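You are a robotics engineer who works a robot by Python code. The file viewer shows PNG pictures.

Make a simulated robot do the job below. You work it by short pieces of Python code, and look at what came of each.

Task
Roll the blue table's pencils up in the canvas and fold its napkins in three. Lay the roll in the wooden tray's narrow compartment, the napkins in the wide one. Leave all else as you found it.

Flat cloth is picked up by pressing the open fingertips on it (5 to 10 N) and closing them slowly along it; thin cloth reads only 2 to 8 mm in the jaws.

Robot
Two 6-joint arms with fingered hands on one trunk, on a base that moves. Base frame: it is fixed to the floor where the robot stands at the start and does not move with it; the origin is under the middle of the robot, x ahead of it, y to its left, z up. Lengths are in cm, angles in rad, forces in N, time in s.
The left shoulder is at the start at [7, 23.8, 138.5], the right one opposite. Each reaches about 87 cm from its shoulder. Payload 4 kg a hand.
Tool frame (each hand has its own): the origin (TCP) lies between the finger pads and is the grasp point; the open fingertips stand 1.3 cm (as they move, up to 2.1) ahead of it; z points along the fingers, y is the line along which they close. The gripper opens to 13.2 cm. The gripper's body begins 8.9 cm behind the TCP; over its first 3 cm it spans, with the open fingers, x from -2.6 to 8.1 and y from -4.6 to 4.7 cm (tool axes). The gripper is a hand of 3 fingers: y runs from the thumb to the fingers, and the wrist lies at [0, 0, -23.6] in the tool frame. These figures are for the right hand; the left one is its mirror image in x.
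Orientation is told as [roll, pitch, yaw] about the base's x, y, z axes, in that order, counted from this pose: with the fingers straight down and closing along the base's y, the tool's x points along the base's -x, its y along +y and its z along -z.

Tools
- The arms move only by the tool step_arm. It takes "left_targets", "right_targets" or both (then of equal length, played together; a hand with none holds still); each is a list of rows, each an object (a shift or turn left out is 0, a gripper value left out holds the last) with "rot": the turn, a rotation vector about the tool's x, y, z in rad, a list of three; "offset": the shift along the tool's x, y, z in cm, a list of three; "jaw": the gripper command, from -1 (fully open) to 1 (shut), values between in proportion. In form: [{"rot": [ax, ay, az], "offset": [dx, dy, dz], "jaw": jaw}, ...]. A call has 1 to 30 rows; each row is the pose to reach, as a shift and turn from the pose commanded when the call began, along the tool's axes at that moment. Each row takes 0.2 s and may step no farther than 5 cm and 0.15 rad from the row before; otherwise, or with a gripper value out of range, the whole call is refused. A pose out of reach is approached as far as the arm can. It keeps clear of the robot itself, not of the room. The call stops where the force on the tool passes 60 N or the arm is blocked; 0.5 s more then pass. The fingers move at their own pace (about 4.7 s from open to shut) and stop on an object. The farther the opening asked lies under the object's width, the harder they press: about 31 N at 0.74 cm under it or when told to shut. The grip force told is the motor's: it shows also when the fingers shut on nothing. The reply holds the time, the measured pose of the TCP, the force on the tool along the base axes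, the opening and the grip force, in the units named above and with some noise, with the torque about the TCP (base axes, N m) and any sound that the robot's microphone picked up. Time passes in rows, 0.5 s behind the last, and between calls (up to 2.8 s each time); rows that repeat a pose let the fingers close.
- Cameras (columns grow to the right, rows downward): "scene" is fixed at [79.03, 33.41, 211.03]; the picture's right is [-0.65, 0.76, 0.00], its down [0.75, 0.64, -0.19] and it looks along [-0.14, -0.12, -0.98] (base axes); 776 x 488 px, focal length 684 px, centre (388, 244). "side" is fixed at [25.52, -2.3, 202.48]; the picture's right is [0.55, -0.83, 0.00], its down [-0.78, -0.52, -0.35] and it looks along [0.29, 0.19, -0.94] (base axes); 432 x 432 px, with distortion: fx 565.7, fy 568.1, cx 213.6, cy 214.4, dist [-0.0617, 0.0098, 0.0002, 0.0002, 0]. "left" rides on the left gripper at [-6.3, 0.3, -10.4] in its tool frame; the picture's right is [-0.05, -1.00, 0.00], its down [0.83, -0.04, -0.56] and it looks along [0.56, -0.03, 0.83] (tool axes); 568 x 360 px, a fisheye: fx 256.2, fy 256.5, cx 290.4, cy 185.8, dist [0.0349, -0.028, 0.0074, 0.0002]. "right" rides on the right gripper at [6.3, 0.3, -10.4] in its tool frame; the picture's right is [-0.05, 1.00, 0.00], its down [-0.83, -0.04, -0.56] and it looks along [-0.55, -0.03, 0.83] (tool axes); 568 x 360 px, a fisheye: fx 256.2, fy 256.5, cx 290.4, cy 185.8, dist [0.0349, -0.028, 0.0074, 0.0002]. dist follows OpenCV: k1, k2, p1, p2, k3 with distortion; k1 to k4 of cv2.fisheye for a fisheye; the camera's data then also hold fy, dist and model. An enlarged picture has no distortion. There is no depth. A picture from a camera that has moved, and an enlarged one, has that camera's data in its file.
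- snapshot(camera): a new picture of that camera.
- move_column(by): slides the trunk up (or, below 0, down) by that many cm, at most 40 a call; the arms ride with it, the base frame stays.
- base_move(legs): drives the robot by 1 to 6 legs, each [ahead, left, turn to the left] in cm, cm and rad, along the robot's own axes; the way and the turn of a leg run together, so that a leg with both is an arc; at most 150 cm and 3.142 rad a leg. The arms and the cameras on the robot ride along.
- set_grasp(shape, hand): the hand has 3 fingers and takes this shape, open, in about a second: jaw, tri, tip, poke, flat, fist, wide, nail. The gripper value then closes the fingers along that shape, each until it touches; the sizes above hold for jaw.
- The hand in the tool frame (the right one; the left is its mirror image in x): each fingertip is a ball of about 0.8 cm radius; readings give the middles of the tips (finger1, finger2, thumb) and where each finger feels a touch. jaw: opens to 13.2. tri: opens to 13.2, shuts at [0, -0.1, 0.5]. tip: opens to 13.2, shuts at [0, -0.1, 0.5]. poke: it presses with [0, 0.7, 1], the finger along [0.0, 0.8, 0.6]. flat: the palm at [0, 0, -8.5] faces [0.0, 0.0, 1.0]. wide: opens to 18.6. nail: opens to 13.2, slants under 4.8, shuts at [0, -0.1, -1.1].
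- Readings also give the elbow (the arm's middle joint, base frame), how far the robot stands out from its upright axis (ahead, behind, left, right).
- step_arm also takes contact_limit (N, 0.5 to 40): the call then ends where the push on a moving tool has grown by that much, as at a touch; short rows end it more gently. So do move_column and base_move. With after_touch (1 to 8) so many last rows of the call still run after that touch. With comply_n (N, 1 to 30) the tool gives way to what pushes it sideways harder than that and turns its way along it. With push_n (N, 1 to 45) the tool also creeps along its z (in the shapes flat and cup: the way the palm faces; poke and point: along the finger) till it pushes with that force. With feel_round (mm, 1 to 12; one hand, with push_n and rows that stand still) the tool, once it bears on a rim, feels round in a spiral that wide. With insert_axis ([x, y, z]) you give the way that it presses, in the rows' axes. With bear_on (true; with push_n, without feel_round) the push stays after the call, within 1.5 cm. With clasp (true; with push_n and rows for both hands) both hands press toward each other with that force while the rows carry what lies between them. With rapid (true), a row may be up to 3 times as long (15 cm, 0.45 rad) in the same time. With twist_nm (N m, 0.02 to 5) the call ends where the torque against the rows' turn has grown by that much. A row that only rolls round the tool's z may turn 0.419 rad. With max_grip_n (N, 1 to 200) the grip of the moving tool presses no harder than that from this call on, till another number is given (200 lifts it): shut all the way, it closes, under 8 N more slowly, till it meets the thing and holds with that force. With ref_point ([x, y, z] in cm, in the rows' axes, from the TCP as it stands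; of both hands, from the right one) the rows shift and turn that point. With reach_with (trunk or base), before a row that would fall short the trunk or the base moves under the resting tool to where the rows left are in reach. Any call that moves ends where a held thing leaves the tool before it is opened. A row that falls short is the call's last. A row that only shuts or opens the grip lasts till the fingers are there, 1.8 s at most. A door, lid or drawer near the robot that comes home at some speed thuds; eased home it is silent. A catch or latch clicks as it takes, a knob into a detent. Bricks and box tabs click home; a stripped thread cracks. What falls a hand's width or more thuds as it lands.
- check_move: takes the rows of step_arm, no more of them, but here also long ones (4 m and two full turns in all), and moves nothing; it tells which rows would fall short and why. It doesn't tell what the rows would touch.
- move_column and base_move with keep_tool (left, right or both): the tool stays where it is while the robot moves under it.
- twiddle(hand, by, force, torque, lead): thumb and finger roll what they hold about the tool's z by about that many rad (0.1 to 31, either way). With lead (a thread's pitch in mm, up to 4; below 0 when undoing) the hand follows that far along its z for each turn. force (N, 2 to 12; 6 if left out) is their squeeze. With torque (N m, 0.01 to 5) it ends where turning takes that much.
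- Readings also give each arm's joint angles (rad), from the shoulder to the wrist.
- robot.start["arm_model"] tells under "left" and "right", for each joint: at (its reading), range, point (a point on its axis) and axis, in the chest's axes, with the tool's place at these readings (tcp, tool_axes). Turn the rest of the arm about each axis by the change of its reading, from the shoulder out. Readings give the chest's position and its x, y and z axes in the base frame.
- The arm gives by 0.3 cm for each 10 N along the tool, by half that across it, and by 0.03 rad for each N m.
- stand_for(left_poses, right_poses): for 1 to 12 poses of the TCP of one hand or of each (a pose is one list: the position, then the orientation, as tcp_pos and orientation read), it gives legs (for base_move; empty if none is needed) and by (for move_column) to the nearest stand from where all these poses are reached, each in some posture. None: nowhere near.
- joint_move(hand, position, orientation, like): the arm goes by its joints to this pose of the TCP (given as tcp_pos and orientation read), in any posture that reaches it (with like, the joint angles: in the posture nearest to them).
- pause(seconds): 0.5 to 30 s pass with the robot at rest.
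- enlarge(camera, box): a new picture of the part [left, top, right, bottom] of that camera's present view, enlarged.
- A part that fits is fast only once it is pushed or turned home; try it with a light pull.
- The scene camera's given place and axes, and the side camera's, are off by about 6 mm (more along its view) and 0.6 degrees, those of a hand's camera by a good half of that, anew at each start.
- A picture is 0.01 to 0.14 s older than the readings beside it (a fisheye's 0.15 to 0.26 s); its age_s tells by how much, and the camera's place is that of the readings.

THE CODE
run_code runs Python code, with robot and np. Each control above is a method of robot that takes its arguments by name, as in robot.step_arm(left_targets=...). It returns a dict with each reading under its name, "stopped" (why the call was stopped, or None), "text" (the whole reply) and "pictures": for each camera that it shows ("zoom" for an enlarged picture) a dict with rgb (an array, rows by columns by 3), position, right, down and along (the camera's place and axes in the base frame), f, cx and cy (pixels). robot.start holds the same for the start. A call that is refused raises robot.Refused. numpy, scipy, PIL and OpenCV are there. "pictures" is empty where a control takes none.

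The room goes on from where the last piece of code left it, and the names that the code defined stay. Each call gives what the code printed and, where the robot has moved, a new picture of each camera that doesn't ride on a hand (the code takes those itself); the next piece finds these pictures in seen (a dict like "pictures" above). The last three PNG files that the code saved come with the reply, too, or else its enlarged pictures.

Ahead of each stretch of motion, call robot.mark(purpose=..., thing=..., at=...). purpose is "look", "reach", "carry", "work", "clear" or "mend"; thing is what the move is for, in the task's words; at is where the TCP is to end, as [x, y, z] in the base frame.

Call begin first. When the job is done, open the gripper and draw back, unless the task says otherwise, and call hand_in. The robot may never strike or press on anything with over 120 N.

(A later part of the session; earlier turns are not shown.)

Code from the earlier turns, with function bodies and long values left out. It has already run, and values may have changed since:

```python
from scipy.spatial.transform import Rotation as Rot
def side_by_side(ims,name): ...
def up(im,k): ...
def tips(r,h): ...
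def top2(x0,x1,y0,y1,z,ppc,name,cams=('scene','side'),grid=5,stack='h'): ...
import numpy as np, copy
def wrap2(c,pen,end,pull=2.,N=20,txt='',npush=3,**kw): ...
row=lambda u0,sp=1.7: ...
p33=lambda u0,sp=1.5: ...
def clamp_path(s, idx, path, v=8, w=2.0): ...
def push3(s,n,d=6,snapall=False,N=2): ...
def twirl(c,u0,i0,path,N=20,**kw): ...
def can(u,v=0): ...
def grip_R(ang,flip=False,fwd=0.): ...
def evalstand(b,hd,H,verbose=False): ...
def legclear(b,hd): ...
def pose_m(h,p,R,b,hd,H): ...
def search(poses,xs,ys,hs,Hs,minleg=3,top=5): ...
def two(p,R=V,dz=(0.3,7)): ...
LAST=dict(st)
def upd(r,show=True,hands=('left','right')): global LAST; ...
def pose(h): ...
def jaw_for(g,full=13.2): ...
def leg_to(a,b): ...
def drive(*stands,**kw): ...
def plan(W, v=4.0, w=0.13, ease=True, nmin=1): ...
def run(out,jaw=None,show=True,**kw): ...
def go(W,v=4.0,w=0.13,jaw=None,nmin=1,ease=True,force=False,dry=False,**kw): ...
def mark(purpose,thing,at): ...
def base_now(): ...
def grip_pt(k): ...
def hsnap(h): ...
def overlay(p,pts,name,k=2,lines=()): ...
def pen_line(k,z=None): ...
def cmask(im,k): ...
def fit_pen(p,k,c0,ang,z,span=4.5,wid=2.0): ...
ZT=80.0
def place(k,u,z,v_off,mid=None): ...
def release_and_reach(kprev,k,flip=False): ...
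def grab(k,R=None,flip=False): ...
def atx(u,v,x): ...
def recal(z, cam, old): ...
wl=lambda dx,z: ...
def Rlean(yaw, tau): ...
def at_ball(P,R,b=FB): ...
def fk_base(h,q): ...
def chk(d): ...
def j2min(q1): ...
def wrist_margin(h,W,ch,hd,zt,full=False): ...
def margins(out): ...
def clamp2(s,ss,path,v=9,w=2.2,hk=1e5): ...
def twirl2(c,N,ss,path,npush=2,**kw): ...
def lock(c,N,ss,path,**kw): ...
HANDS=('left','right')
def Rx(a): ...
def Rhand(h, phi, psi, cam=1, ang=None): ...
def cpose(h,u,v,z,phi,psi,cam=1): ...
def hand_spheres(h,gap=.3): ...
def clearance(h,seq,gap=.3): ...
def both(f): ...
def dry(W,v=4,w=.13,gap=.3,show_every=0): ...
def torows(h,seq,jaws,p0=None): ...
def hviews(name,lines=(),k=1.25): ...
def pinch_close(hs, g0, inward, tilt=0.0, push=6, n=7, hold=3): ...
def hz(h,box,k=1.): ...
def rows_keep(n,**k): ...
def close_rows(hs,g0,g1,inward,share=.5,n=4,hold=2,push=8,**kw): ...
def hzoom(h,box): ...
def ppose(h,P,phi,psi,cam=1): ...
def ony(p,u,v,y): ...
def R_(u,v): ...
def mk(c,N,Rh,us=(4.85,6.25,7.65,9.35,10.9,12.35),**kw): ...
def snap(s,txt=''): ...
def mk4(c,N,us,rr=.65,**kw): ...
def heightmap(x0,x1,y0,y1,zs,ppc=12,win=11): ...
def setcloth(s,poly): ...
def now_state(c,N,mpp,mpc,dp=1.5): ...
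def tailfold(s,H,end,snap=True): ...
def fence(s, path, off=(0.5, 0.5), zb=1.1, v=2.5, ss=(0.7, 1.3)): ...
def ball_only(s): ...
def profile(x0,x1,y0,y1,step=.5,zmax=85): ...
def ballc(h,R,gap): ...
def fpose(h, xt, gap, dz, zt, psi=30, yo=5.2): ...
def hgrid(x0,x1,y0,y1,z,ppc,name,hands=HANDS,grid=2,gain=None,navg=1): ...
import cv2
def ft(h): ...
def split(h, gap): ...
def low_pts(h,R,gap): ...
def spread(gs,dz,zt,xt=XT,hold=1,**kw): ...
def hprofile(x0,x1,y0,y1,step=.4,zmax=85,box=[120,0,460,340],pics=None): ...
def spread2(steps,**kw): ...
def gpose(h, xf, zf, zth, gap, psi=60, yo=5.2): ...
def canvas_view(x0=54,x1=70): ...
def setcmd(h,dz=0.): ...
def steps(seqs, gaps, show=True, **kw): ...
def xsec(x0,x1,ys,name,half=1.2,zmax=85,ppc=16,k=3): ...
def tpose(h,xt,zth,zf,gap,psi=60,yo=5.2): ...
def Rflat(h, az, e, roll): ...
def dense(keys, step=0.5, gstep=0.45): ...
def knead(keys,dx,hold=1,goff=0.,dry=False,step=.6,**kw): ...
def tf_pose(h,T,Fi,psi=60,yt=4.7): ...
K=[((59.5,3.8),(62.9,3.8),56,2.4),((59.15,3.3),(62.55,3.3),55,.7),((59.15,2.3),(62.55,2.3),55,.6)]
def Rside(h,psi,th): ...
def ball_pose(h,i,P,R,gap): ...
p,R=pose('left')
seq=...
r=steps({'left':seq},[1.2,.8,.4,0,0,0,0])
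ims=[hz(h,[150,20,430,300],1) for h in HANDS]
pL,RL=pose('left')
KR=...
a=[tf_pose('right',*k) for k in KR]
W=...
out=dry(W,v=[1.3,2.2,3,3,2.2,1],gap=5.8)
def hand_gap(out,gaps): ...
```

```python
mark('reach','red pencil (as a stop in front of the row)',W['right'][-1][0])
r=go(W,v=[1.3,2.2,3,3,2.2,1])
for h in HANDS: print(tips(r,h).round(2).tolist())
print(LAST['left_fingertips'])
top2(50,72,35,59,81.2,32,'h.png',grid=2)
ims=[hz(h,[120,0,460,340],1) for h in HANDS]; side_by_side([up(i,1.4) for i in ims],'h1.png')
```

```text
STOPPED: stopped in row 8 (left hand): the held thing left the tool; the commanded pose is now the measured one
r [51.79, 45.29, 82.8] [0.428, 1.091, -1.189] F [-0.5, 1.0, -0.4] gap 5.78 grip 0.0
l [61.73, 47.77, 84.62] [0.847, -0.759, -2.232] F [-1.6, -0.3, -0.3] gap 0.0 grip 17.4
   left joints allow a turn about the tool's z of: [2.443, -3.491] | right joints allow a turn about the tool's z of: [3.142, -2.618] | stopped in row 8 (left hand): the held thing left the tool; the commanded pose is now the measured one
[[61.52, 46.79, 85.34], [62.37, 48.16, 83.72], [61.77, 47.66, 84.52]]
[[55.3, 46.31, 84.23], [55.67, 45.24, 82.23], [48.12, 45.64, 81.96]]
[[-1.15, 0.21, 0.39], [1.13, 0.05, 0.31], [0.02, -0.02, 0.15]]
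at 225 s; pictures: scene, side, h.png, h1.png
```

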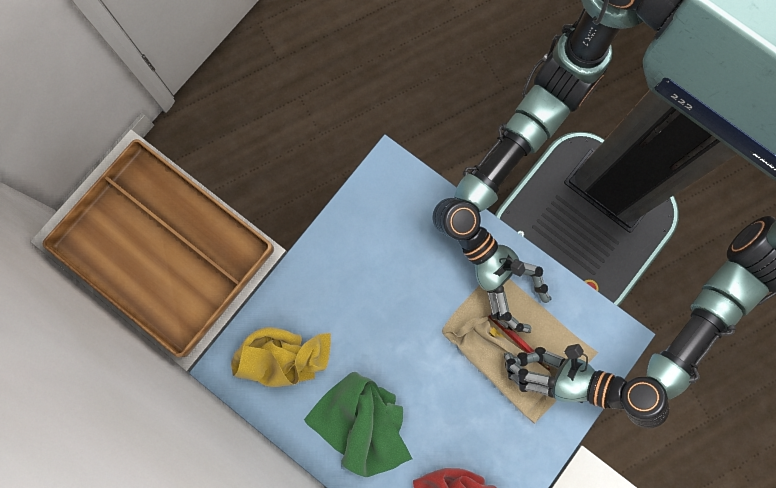

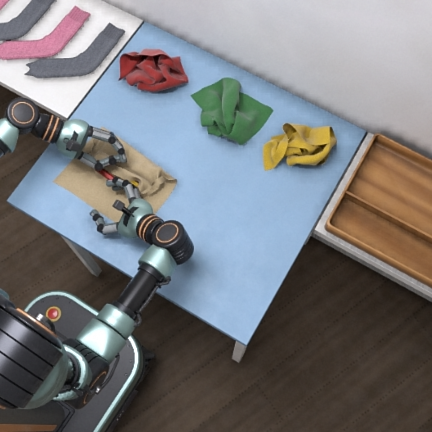

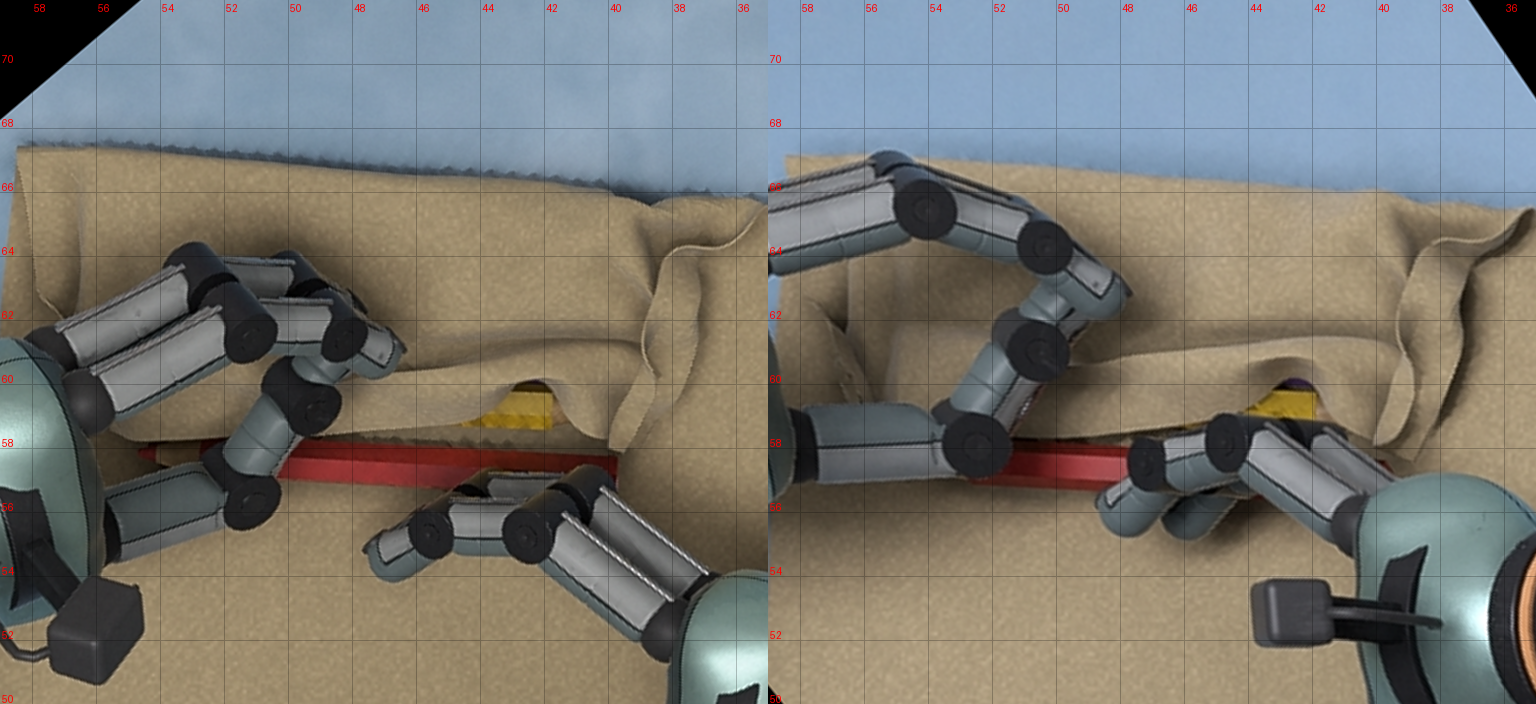

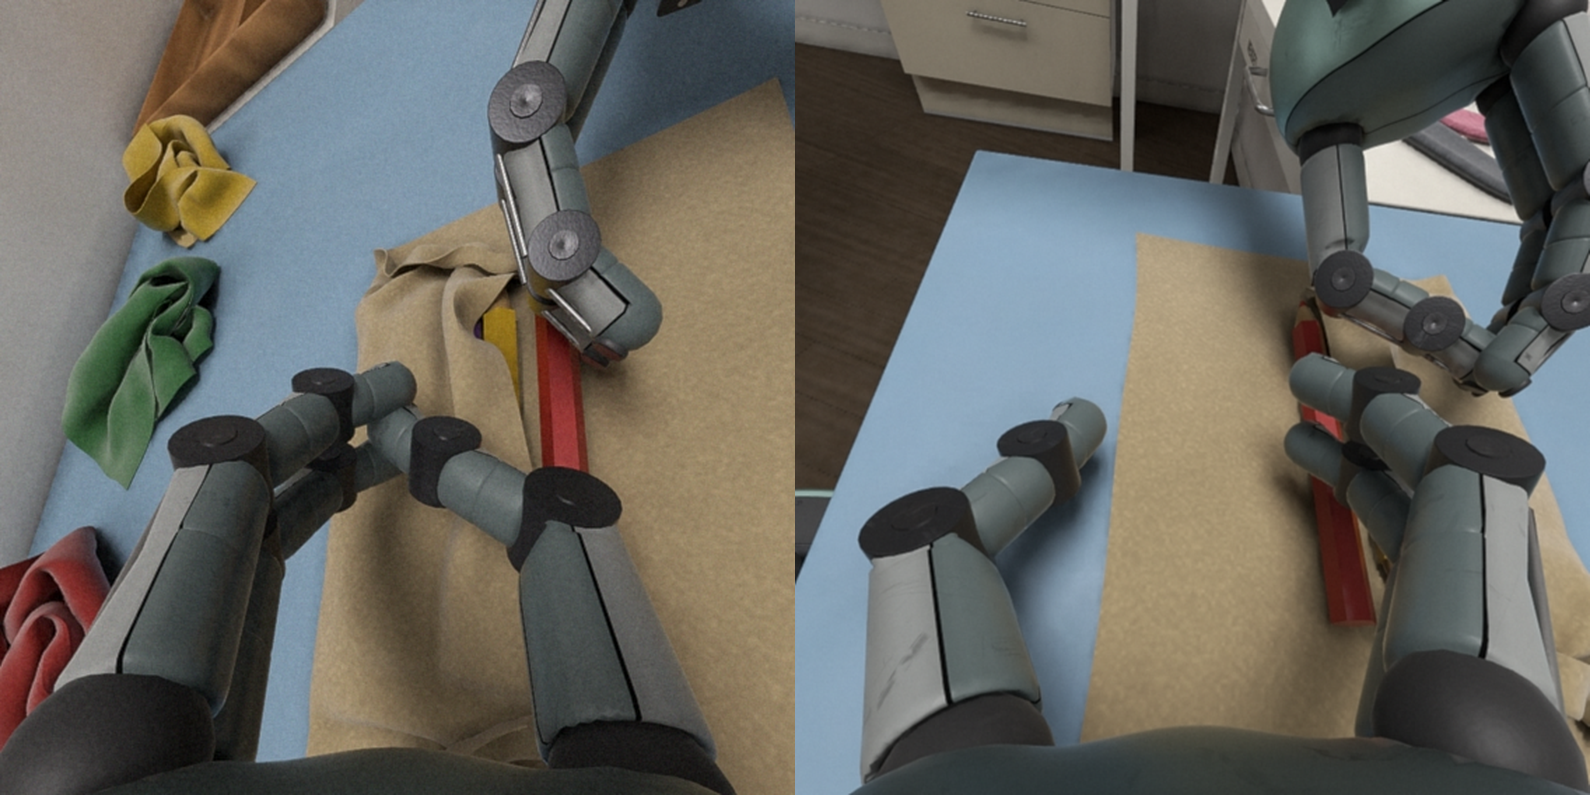

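```python
setcmd('left'); setcmd('right'); F0={h:ft(h) for h in HANDS}
K=[((60.3,4.3),(63.2,4.0),60,.7),((59.2,3.5),(63.9,3.5),67,.7),((59.0,2.7),(64.0,2.65),71,.7),((59.0,2.17),(64.0,2.1),71,.7)]
a=[tf_pose('left',*k) for k in K]; print([round(b[1],2) for b in a])
W={'left':[b[0] for b in a]}; out=dry(W,v=[.6,.6,.6,.35],gap=3.3)
print(hand_gap({'left':out['left'],'right':[pose('right')]*len(out['left'])},{'left':3.3,'right':5.8}))
p,R=a[-1][0]; print([(p+q).round(2) for q in low_pts('left',R,3.3)])
mark('mend','canvas flap (pinch it again)',p)
r=go(W,v=[.6,.6,.6,.35],jaw=jaw_for(a[-1][1]))
print(split('left',3.3),tips(r,'left').round(2).tolist())
ims=[hz(h,b,1) for h,b in(('left',[150,20,430,300]),('right',[250,30,490,270]))]; side_by_side([up(i,1.4) for i in ims],'h1.png')
```

```text
[np.float64(1.06), np.float64(2.91), np.float64(3.21), np.float64(3.21)]
rows 8 knots [3 4 5 7] {'left': (0.07, 0, 0.01, [0.34, -0.02, 0.0, 0.93, 1.26, -1.42, -0.5])}
left table clearance at knots [2.8 2.2 1.7 1.2] min 1.25 wall 32.9
['every row is in reach'] 
[2.2 2.  2.  1.9 2.  2.1 2.3 2.3]
[array([58.77, 46.7 , 81.34]), array([64.04, 47.82, 81.31]), array([63.55, 47.03, 83.52])]
l [61.35, 47.84, 82.93] [0.614, -1.171, -2.145] F [-1.8, -0.1, 1.2] gap 3.14 grip 0.0
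   left joints allow a turn about the tool's z of: [2.443, -3.491]
(array([-0.2,  0.2,  1.5]), np.float64(2.4), np.float64(-0.9)) [[63.5, 46.91, 84.37], [64.05, 47.7, 82.23], [58.87, 47.46, 82.19]]
at 227 s; pictures: scene, side, h1.png
```

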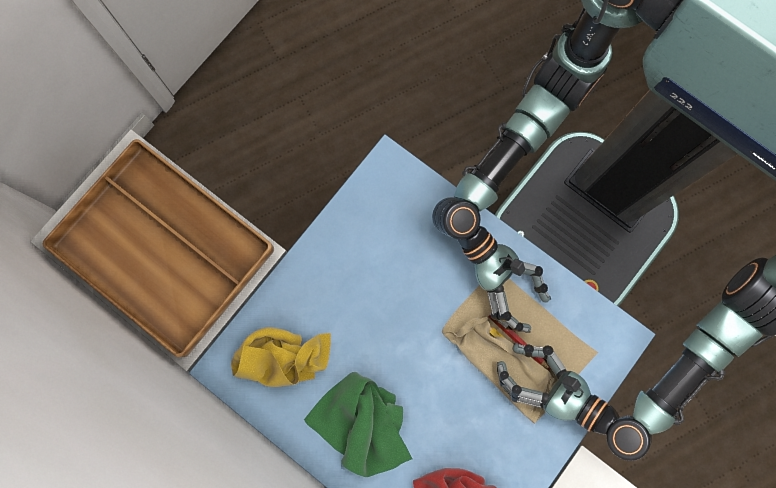

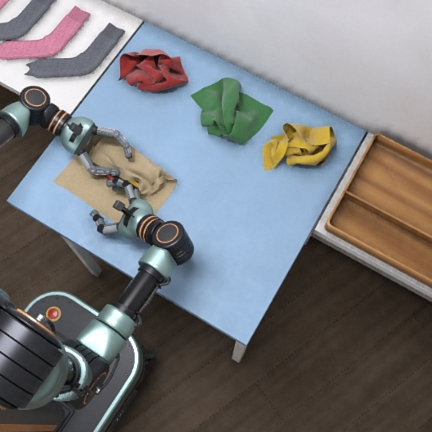

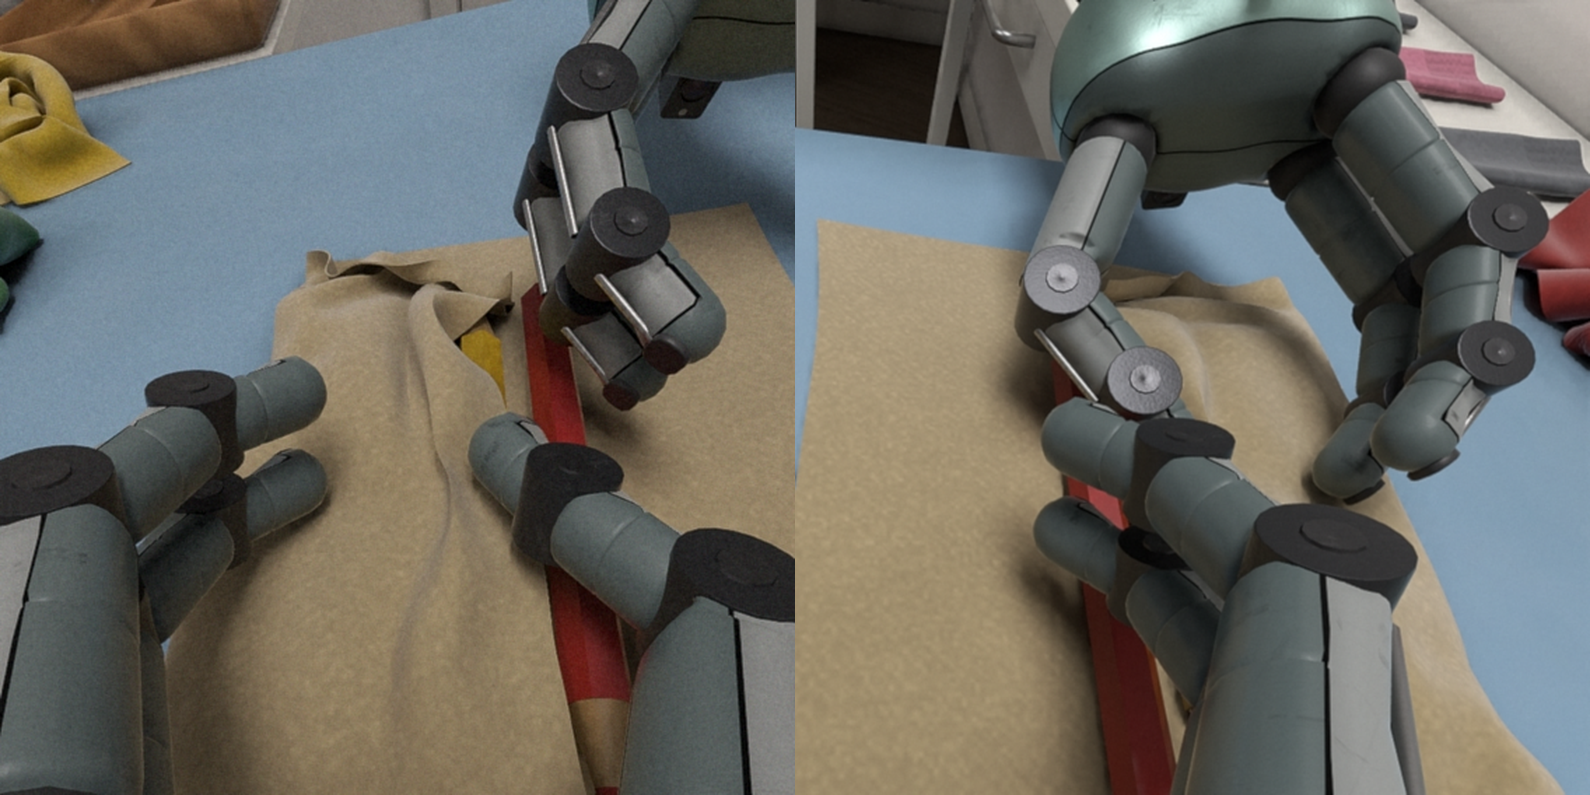

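```python
setcmd('left',-.03)
K=[((59.0,2.15),(64.05,2.1),71),((59.45,2.15),(64.05,2.1),71),((59.9,2.15),(64.05,2.1),70),((60.35,2.17),(64.05,2.1),69),((60.8,2.2),(64.05,2.1),67),((61.25,2.25),(64.05,2.1),64),((61.7,2.35),(64.05,2.1),61)]
a=[tf_pose('left',T,Fi,ps,.7) for T,Fi,ps in K]
for (P,g) in a:
    S=hand_spheres('left',g); Q=P[0]+S[:,:3]@P[1].T; print(round(g,2),(Q[8:12,2]-S[8:12,3]-ZT).round(2),Q[11,:2].round(1),round(float(min(Q[12:,2]-S[12:,3]-ZT)),1))
r=steps({'left':[b[0] for b in a]+[a[-1][0]]},[b[1] for b in a]+[a[-1][1]])
ims=[hz(h,b,1) for h,b in(('left',[150,20,430,300]),('right',[250,30,490,270]))]; side_by_side([up(i,1.4) for i in ims],'h1.png')
```

```text
3.27 [1.3  1.58 1.48 2.02] [56.4 51.8] 2.5
2.8 [1.3  1.58 1.46 1.93] [56.7 51.8] 2.4
2.34 [1.3  1.57 1.45 1.89] [57.  51.7] 2.5
1.87 [1.32 1.57 1.47 1.87] [57.3 51.7] 2.5
1.4 [1.35 1.57 1.51 1.9 ] [57.5 51.7] 2.8
0.92 [1.4  1.59 1.6  2.02] [57.8 51.6] 3.1
0.45 [1.5  1.65 1.75 2.2 ] [58.  51.5] 3.6
l [62.62, 47.9, 82.92] [0.667, -0.958, -2.147] F [-2.4, -0.2, 2.2] gap 0.25 grip 3.1
   left_touch: [-, [1.32, 0.44, 0.97], -] | left joints allow a turn about the tool's z of: [2.443, -3.316]
  tips [[62.88, 46.91, 83.96], [63.58, 48.2, 81.98], [62.1, 47.72, 82.62]]
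at 229 s; pictures: scene, side, h1.png
```

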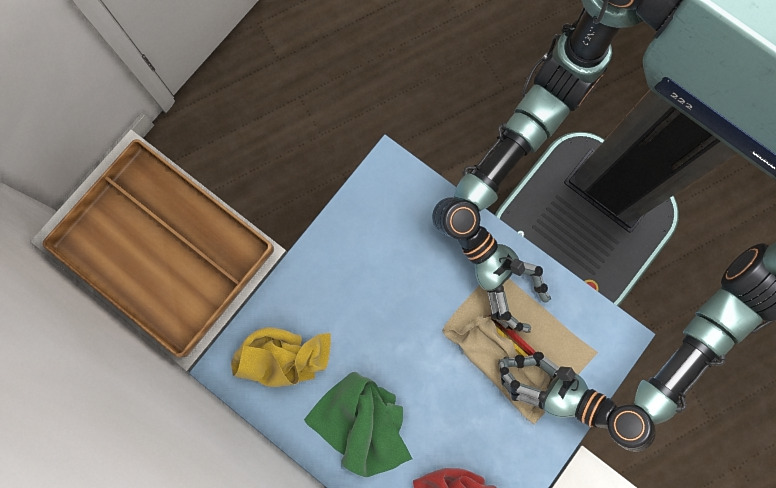

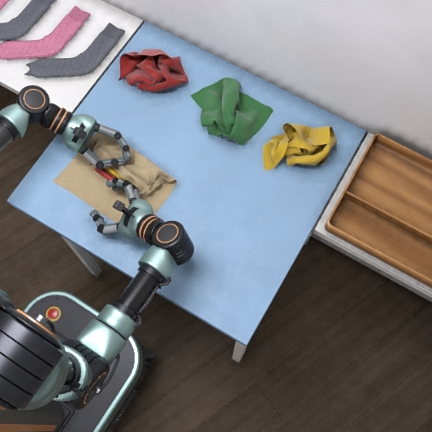

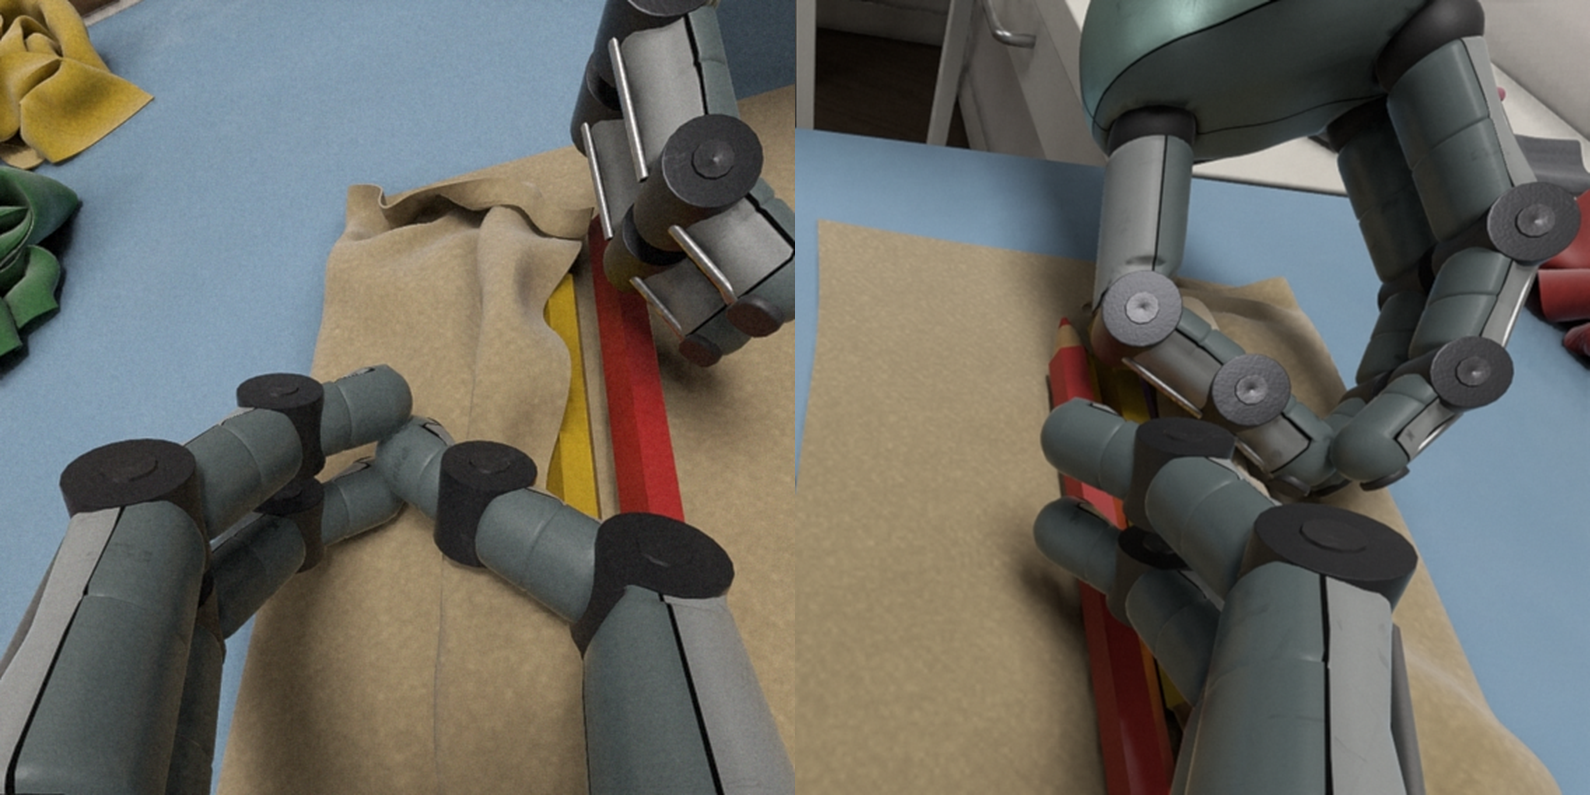

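```python
a=hz('left',[230,110,350,230]); b=hz('right',[370,120,470,220])
side_by_side([cv2.resize(a,(760,760)),cv2.resize(b,(760,760))],'h1.png')
top2(55,69,37,57,81.7,38,'h.png',grid=2)
xsec(55,69,[44.6,42.5],'t.png',half=.8)
print(LAST['left_fingertips'])
```

```text
[[-1.25, 0.62, 0.44], [1.21, 0.56, 0.32], [0.0, -0.59, 0.21]]
at 231 s; pictures: h1.png, h.png, t.png
```

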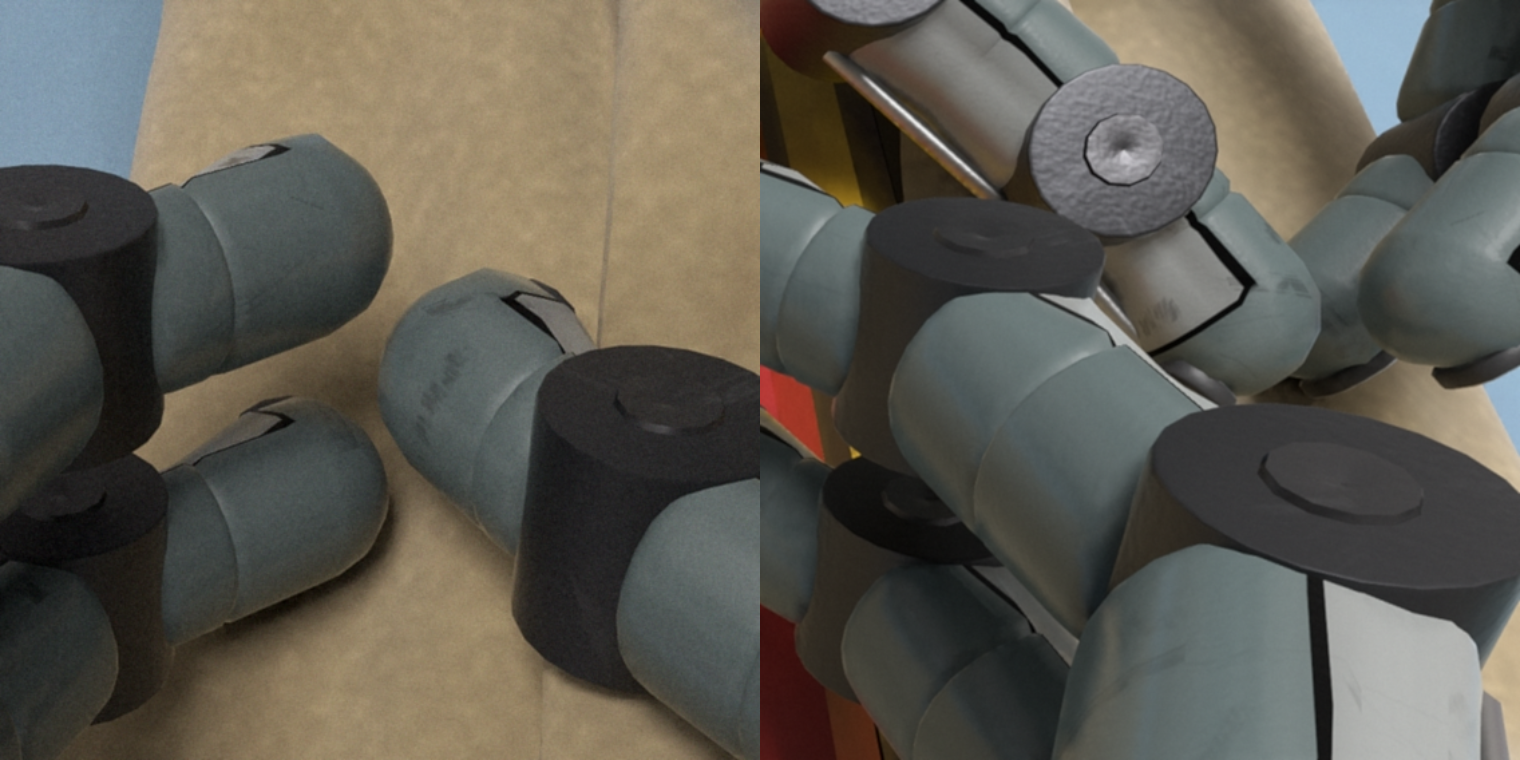

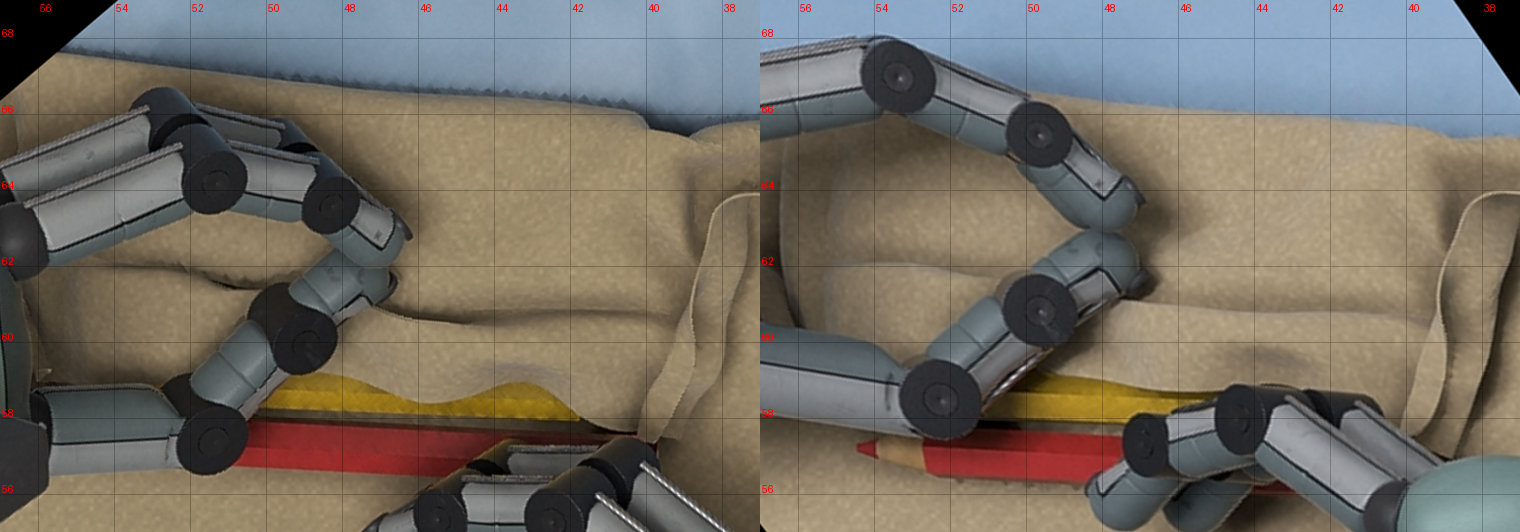

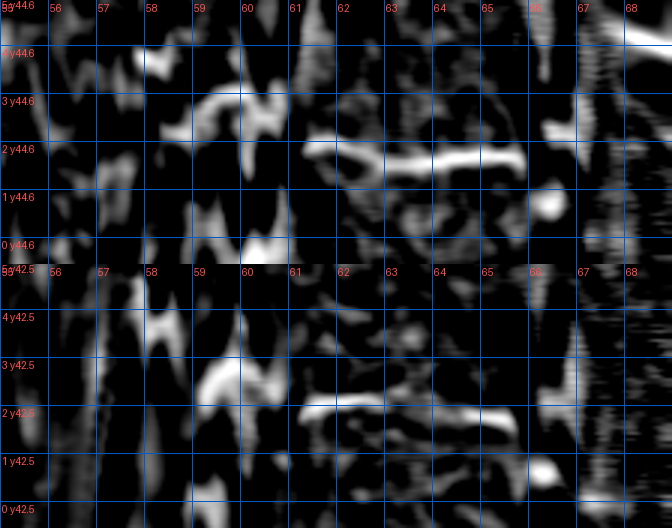

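```python
setcmd('left',-.04); setcmd('right')
K=[((61.6,3.2),(64.0,2.9),61,.7),((60.3,4.0),(63.4,3.8),62,.6),((58.9,3.9),(62.8,3.8),64,.4),((58.0,3.2),(62.4,3.3),66,.3)]
a=[tf_pose('left',*k) for k in K]; print([round(b[1],2) for b in a])
seq=[b[0] for b in a]+[a[-1][0]]
print(hand_gap({'left':seq,'right':[pose('right')]*5},{'left':2.6,'right':5.8}))
r=steps({'left':seq},[.9,1.4,2.1,2.6,2.6])
a=hz('left',[190,50,410,270]); b=hz('right',[300,60,480,240])
side_by_side([cv2.resize(a,(760,760)),cv2.resize(b,(760,760))],'h1.png')
top2(55,69,37,57,81.7,38,'h.png',grid=2)
```

```text
[np.float64(0.51), np.float64(1.26), np.float64(2.09), np.float64(2.6)]
[3.2 2.3 1.4 1.  1. ]
l [59.98, 47.49, 84.0] [0.623, -1.07, -2.126] F [-1.3, -0.4, -0.2] gap 2.45 grip 0.1
   left joints allow a turn about the tool's z of: [2.618, -3.316]
  tips [[61.67, 46.52, 85.34], [62.38, 47.51, 83.31], [57.91, 47.12, 83.2]]
at 232 s; pictures: scene, side, h1.png, h.png
```

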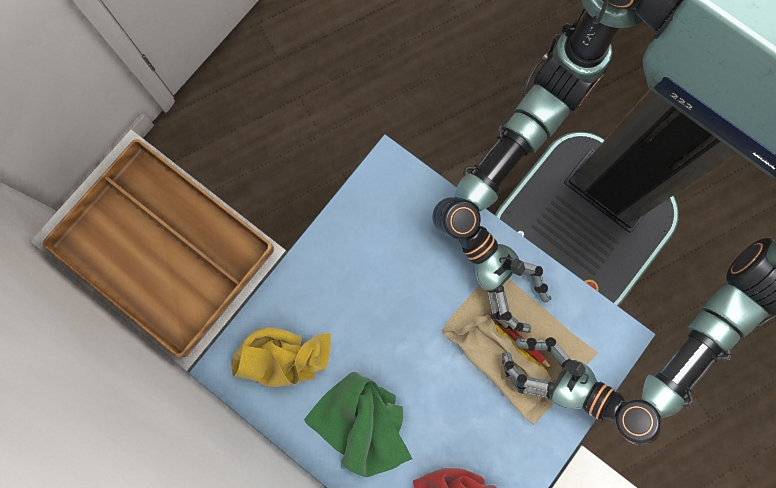

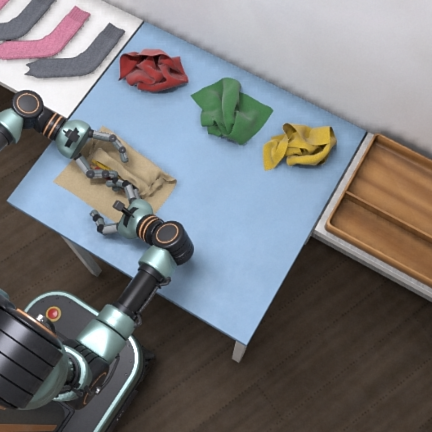

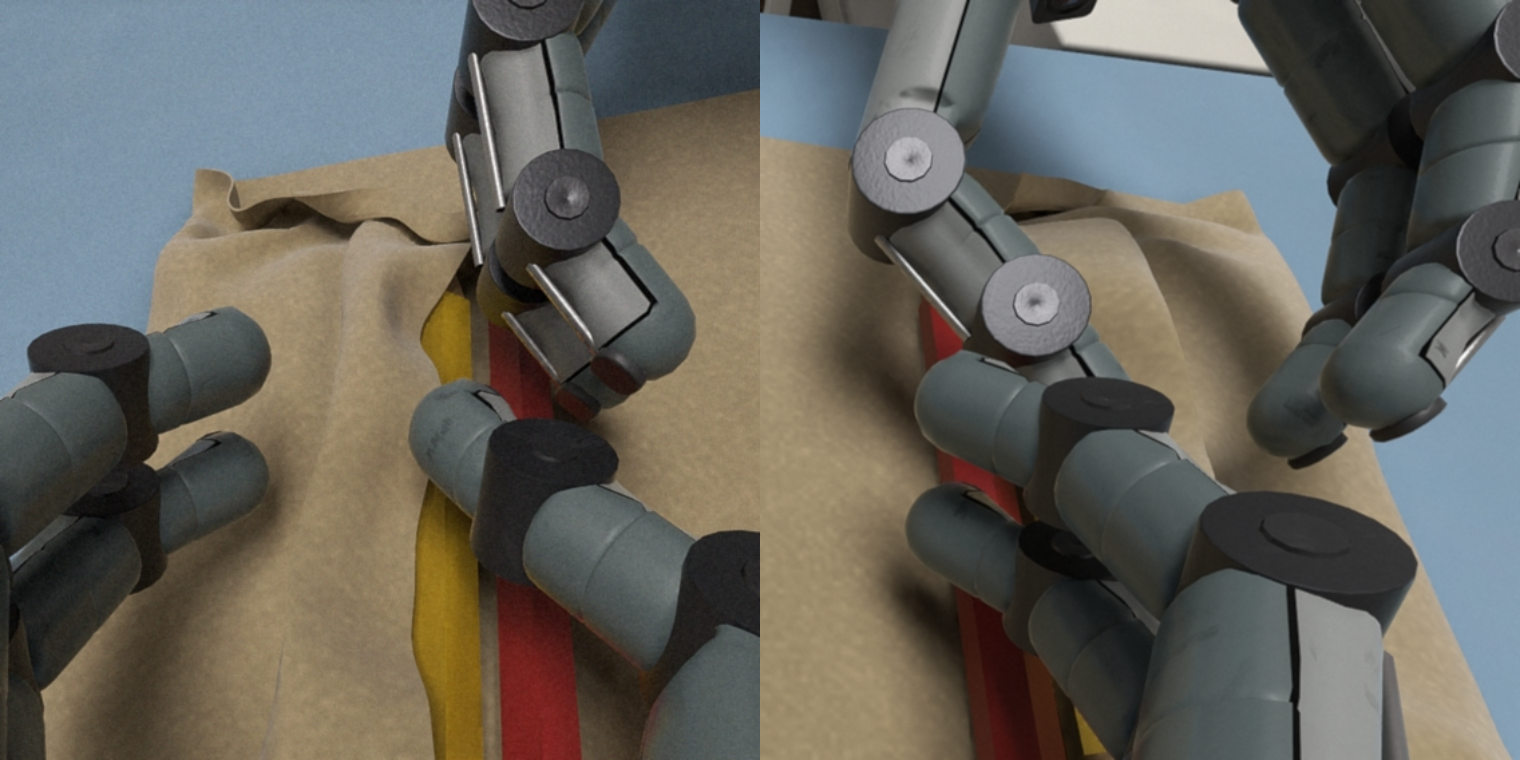

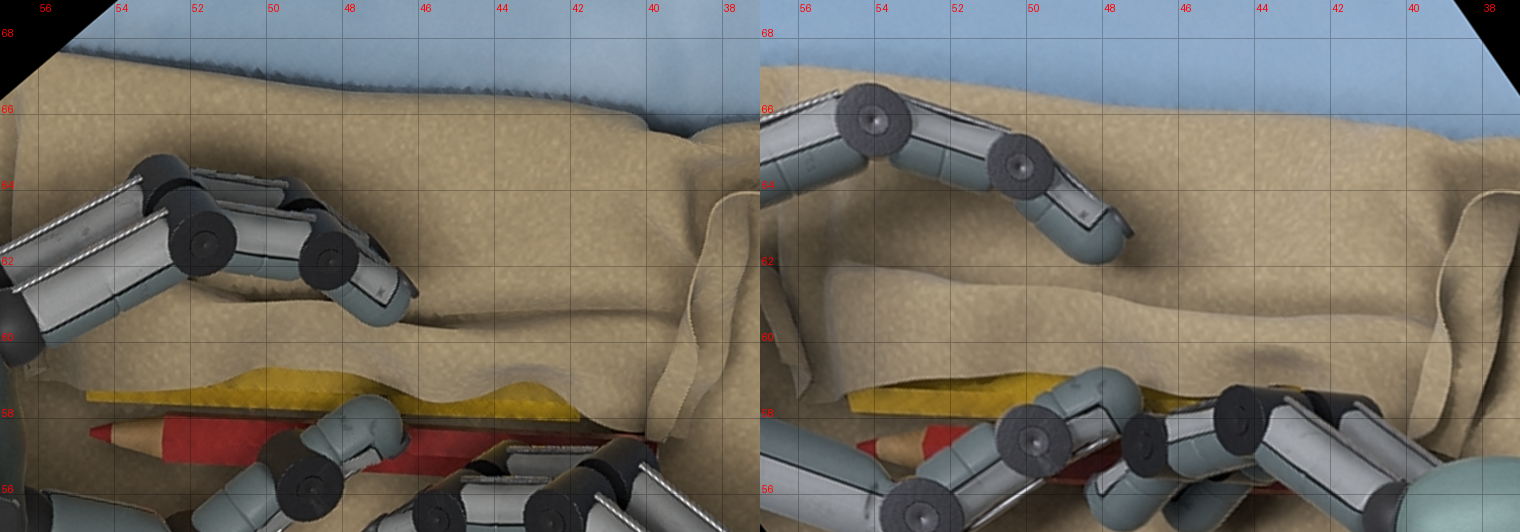

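```python
setcmd('left'); setcmd('right')
K=[((57.6,3.0),(62.1,3.3),66,-.5),((57.35,2.6),(61.9,3.0),68,-1.3),((57.5,2.08),(62.0,2.65),70,-1.35),((57.95,2.08),(62.0,2.55),70,-1.35),((58.4,2.15),(61.95,2.5),69,-1.35),((58.85,2.35),(61.9,2.5),67,-1.35),((59.25,2.55),(61.8,2.5),64,-1.35)]
a=[tf_pose('left',*k) for k in K]; print([round(b[1],2) for b in a])
pR,RR=pose('right'); sr=[(pR+np.array([-1.6,0,-.7])*min(1,(i+1)/2),RR) for i in range(len(a))]
sl=[b[0] for b in a]
print(hand_gap({'left':sl,'right':sr},{'left':2.6,'right':5.8}),margins({'left':sl}))
for (P,g) in a:
    S=hand_spheres('left',g); Q=P[0]+S[:,:3]@P[1].T; print(round(g,2),(Q[8:12,2]-S[8:12,3]-ZT).round(2),Q[10,:2].round(1),Q[11,:2].round(1))
```

```text
[np.float64(2.72), np.float64(2.77), np.float64(2.74), np.float64(2.26), np.float64(1.73), np.float64(1.18), np.float64(0.64)]
[0.8 1.1 1.3 1.4 1.6 1.7 1.7] {'left': (0.07, 6, 0.01, [0.17, -0.09, 0.0, 1.23, 1.1, -1.31, -0.54])}
2.72 [2.15 2.36 2.35 2.91] [56.4 47.8] [54.6 50.4]
2.77 [1.76 1.99 1.87 2.32] [56.2 47. ] [54.4 49.7]
2.74 [1.24 1.49 1.25 1.53] [56.3 47. ] [54.6 49.7]
2.26 [1.24 1.49 1.23 1.42] [56.8 47. ] [54.9 49.7]
1.73 [1.32 1.55 1.29 1.43] [57.2 47. ] [55.2 49.7]
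1.18 [1.51 1.72 1.54 1.69] [57.6 46.9] [55.5 49.6]
0.64 [1.71 1.89 1.8  2.01] [58.  46.9] [55.6 49.5]
at 232 s; pictures: none, as the robot has not moved
```

```python
K=[((57.6,3.0),(62.1,3.3),66,-.5),((57.35,2.6),(61.9,3.0),65,-1.3),((57.45,2.13),(61.95,2.75),65,-1.35),((57.9,2.13),(61.95,2.65),65,-1.35),((58.35,2.2),(61.95,2.55),65,-1.35),((58.8,2.4),(61.9,2.5),64,-1.35),((59.2,2.6),(61.9,2.5),62,-1.35)]
a=[tf_pose('left',*k) for k in K]; sl=[b[0] for b in a]
mark('mend','canvas flap (pinch its raised lip)',sl[-1][0])
r=steps({'left':sl+sl[-1:],'right':sr+sr[-1:]},{'left':[b[1] for b in a]+[a[-1][1]],'right':[None]*8})
a=hz('left',[210,80,380,250]); b=hz('right',[330,60,490,220])
side_by_side([cv2.resize(a,(760,760)),cv2.resize(b,(760,760))],'h1.png')
top2(55,69,37,57,82,38,'h.png',grid=2)
```

```text
l [60.32, 45.79, 83.24] [0.714, -0.96, -2.192] F [-1.4, -0.6, -0.3] gap 0.61 grip 6.4
r [50.17, 45.28, 82.11] [0.429, 1.089, -1.187] F [0.1, 1.1, -0.8] gap 5.78 grip 0.0
   left joints allow a turn about the tool's z of: [2.443, -3.316] | right joints allow a turn about the tool's z of: [3.142, -2.618]
  tips [[60.27, 45.04, 84.31], [61.51, 45.98, 82.37], [60.01, 45.86, 83.12]]
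  tips [[53.68, 46.31, 83.54], [54.05, 45.23, 81.55], [46.5, 45.63, 81.27]]
at 235 s; pictures: scene, side, h1.png, h.png
```

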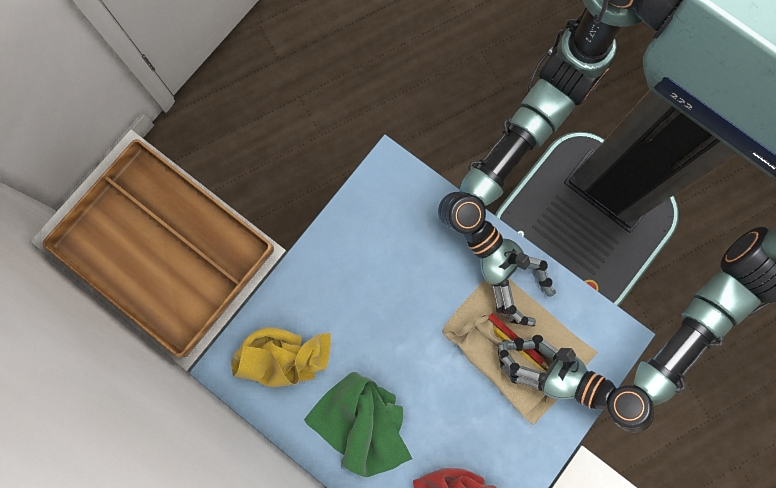

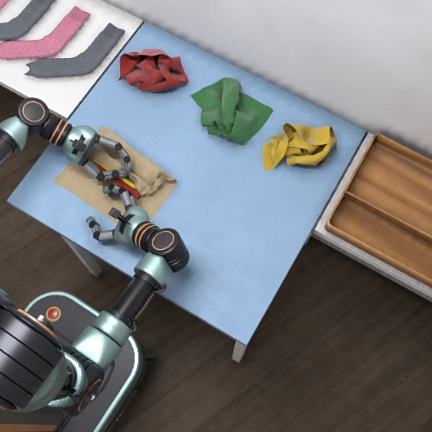

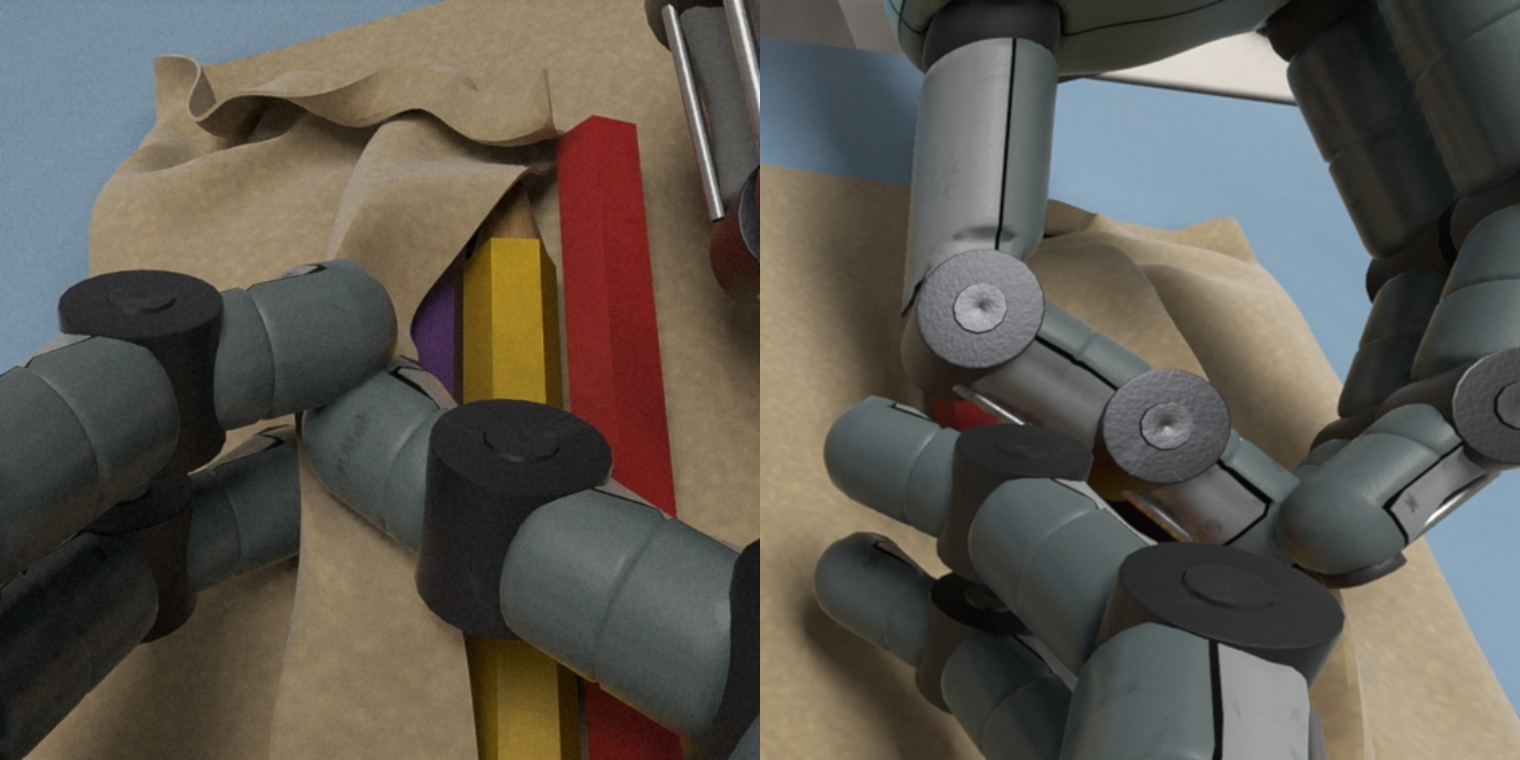

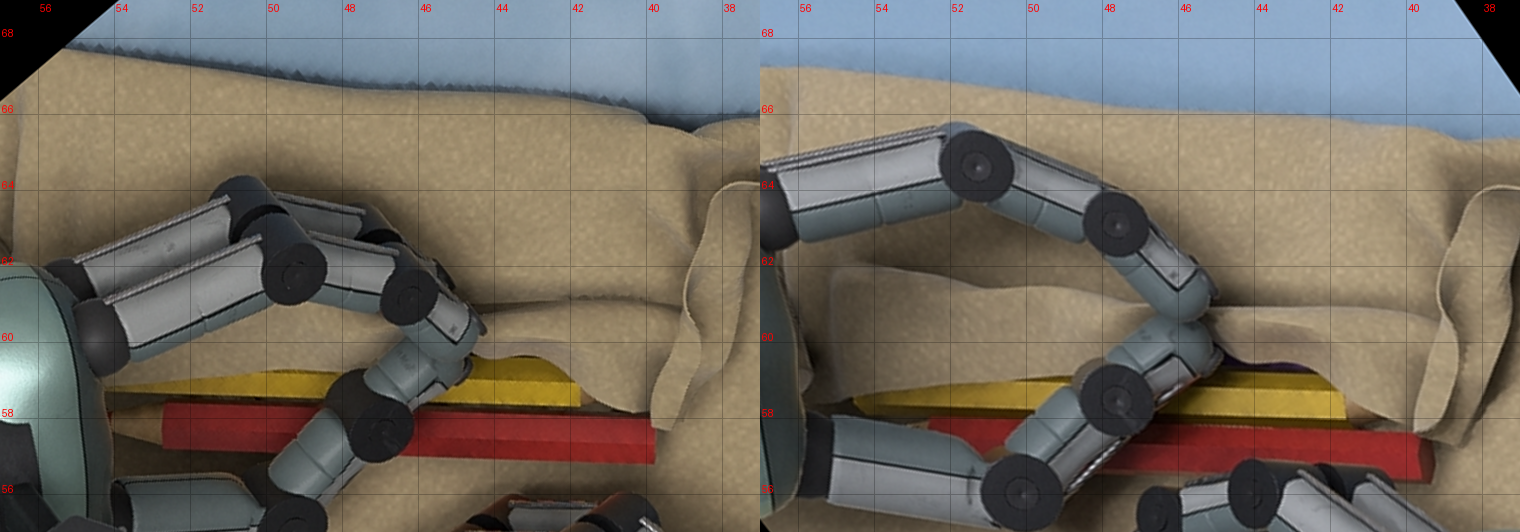

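```python
setcmd('left'); setcmd('right'); pL,RL=pose('left')
W={'left':[(pL+[.4,.1,1.4],RL),(pL+[1.9,.6,3.0],Rside('left',62,20)),(pL+[3.4,1.1,3.7],Rside('left',62,14))]}
print(np.degrees(np.arctan2(RL[2,1],RL[0,1])))
mark('work','canvas flap: lift it as a wall behind the pencils',W['left'][-1][0])
r=go(W,v=.7)
print(tips(r,'left').round(2).tolist(),LAST['left_fingertips'])
top2(52,72,35,59,81.2,32,'h.png',grid=2)
ims=[hz(h,b,1) for h,b in(('left',[130,20,450,340]),('right',[250,20,530,300]))]; side_by_side([up(i,1.4) for i in ims],'h1.png')
```

```text
22.06009719748749
STOPPED: stopped in row 4 (left hand): the held thing left the tool; the commanded pose is now the measured one
l [60.83, 45.89, 84.79] [0.698, -0.957, -2.18] F [-1.6, -0.5, -0.3] gap 0.93 grip 0.1
   left joints allow a turn about the tool's z of: [2.443, -3.316] | stopped in row 4 (left hand): the held thing left the tool; the commanded pose is now the measured one
[[61.61, 44.93, 85.92], [62.37, 46.03, 84.03], [59.69, 45.58, 84.06]] [[-1.12, 1.15, 0.48], [1.2, 1.15, 0.47], [0.07, -1.33, 0.4]]
at 236 s; pictures: scene, side, h.png, h1.png
```

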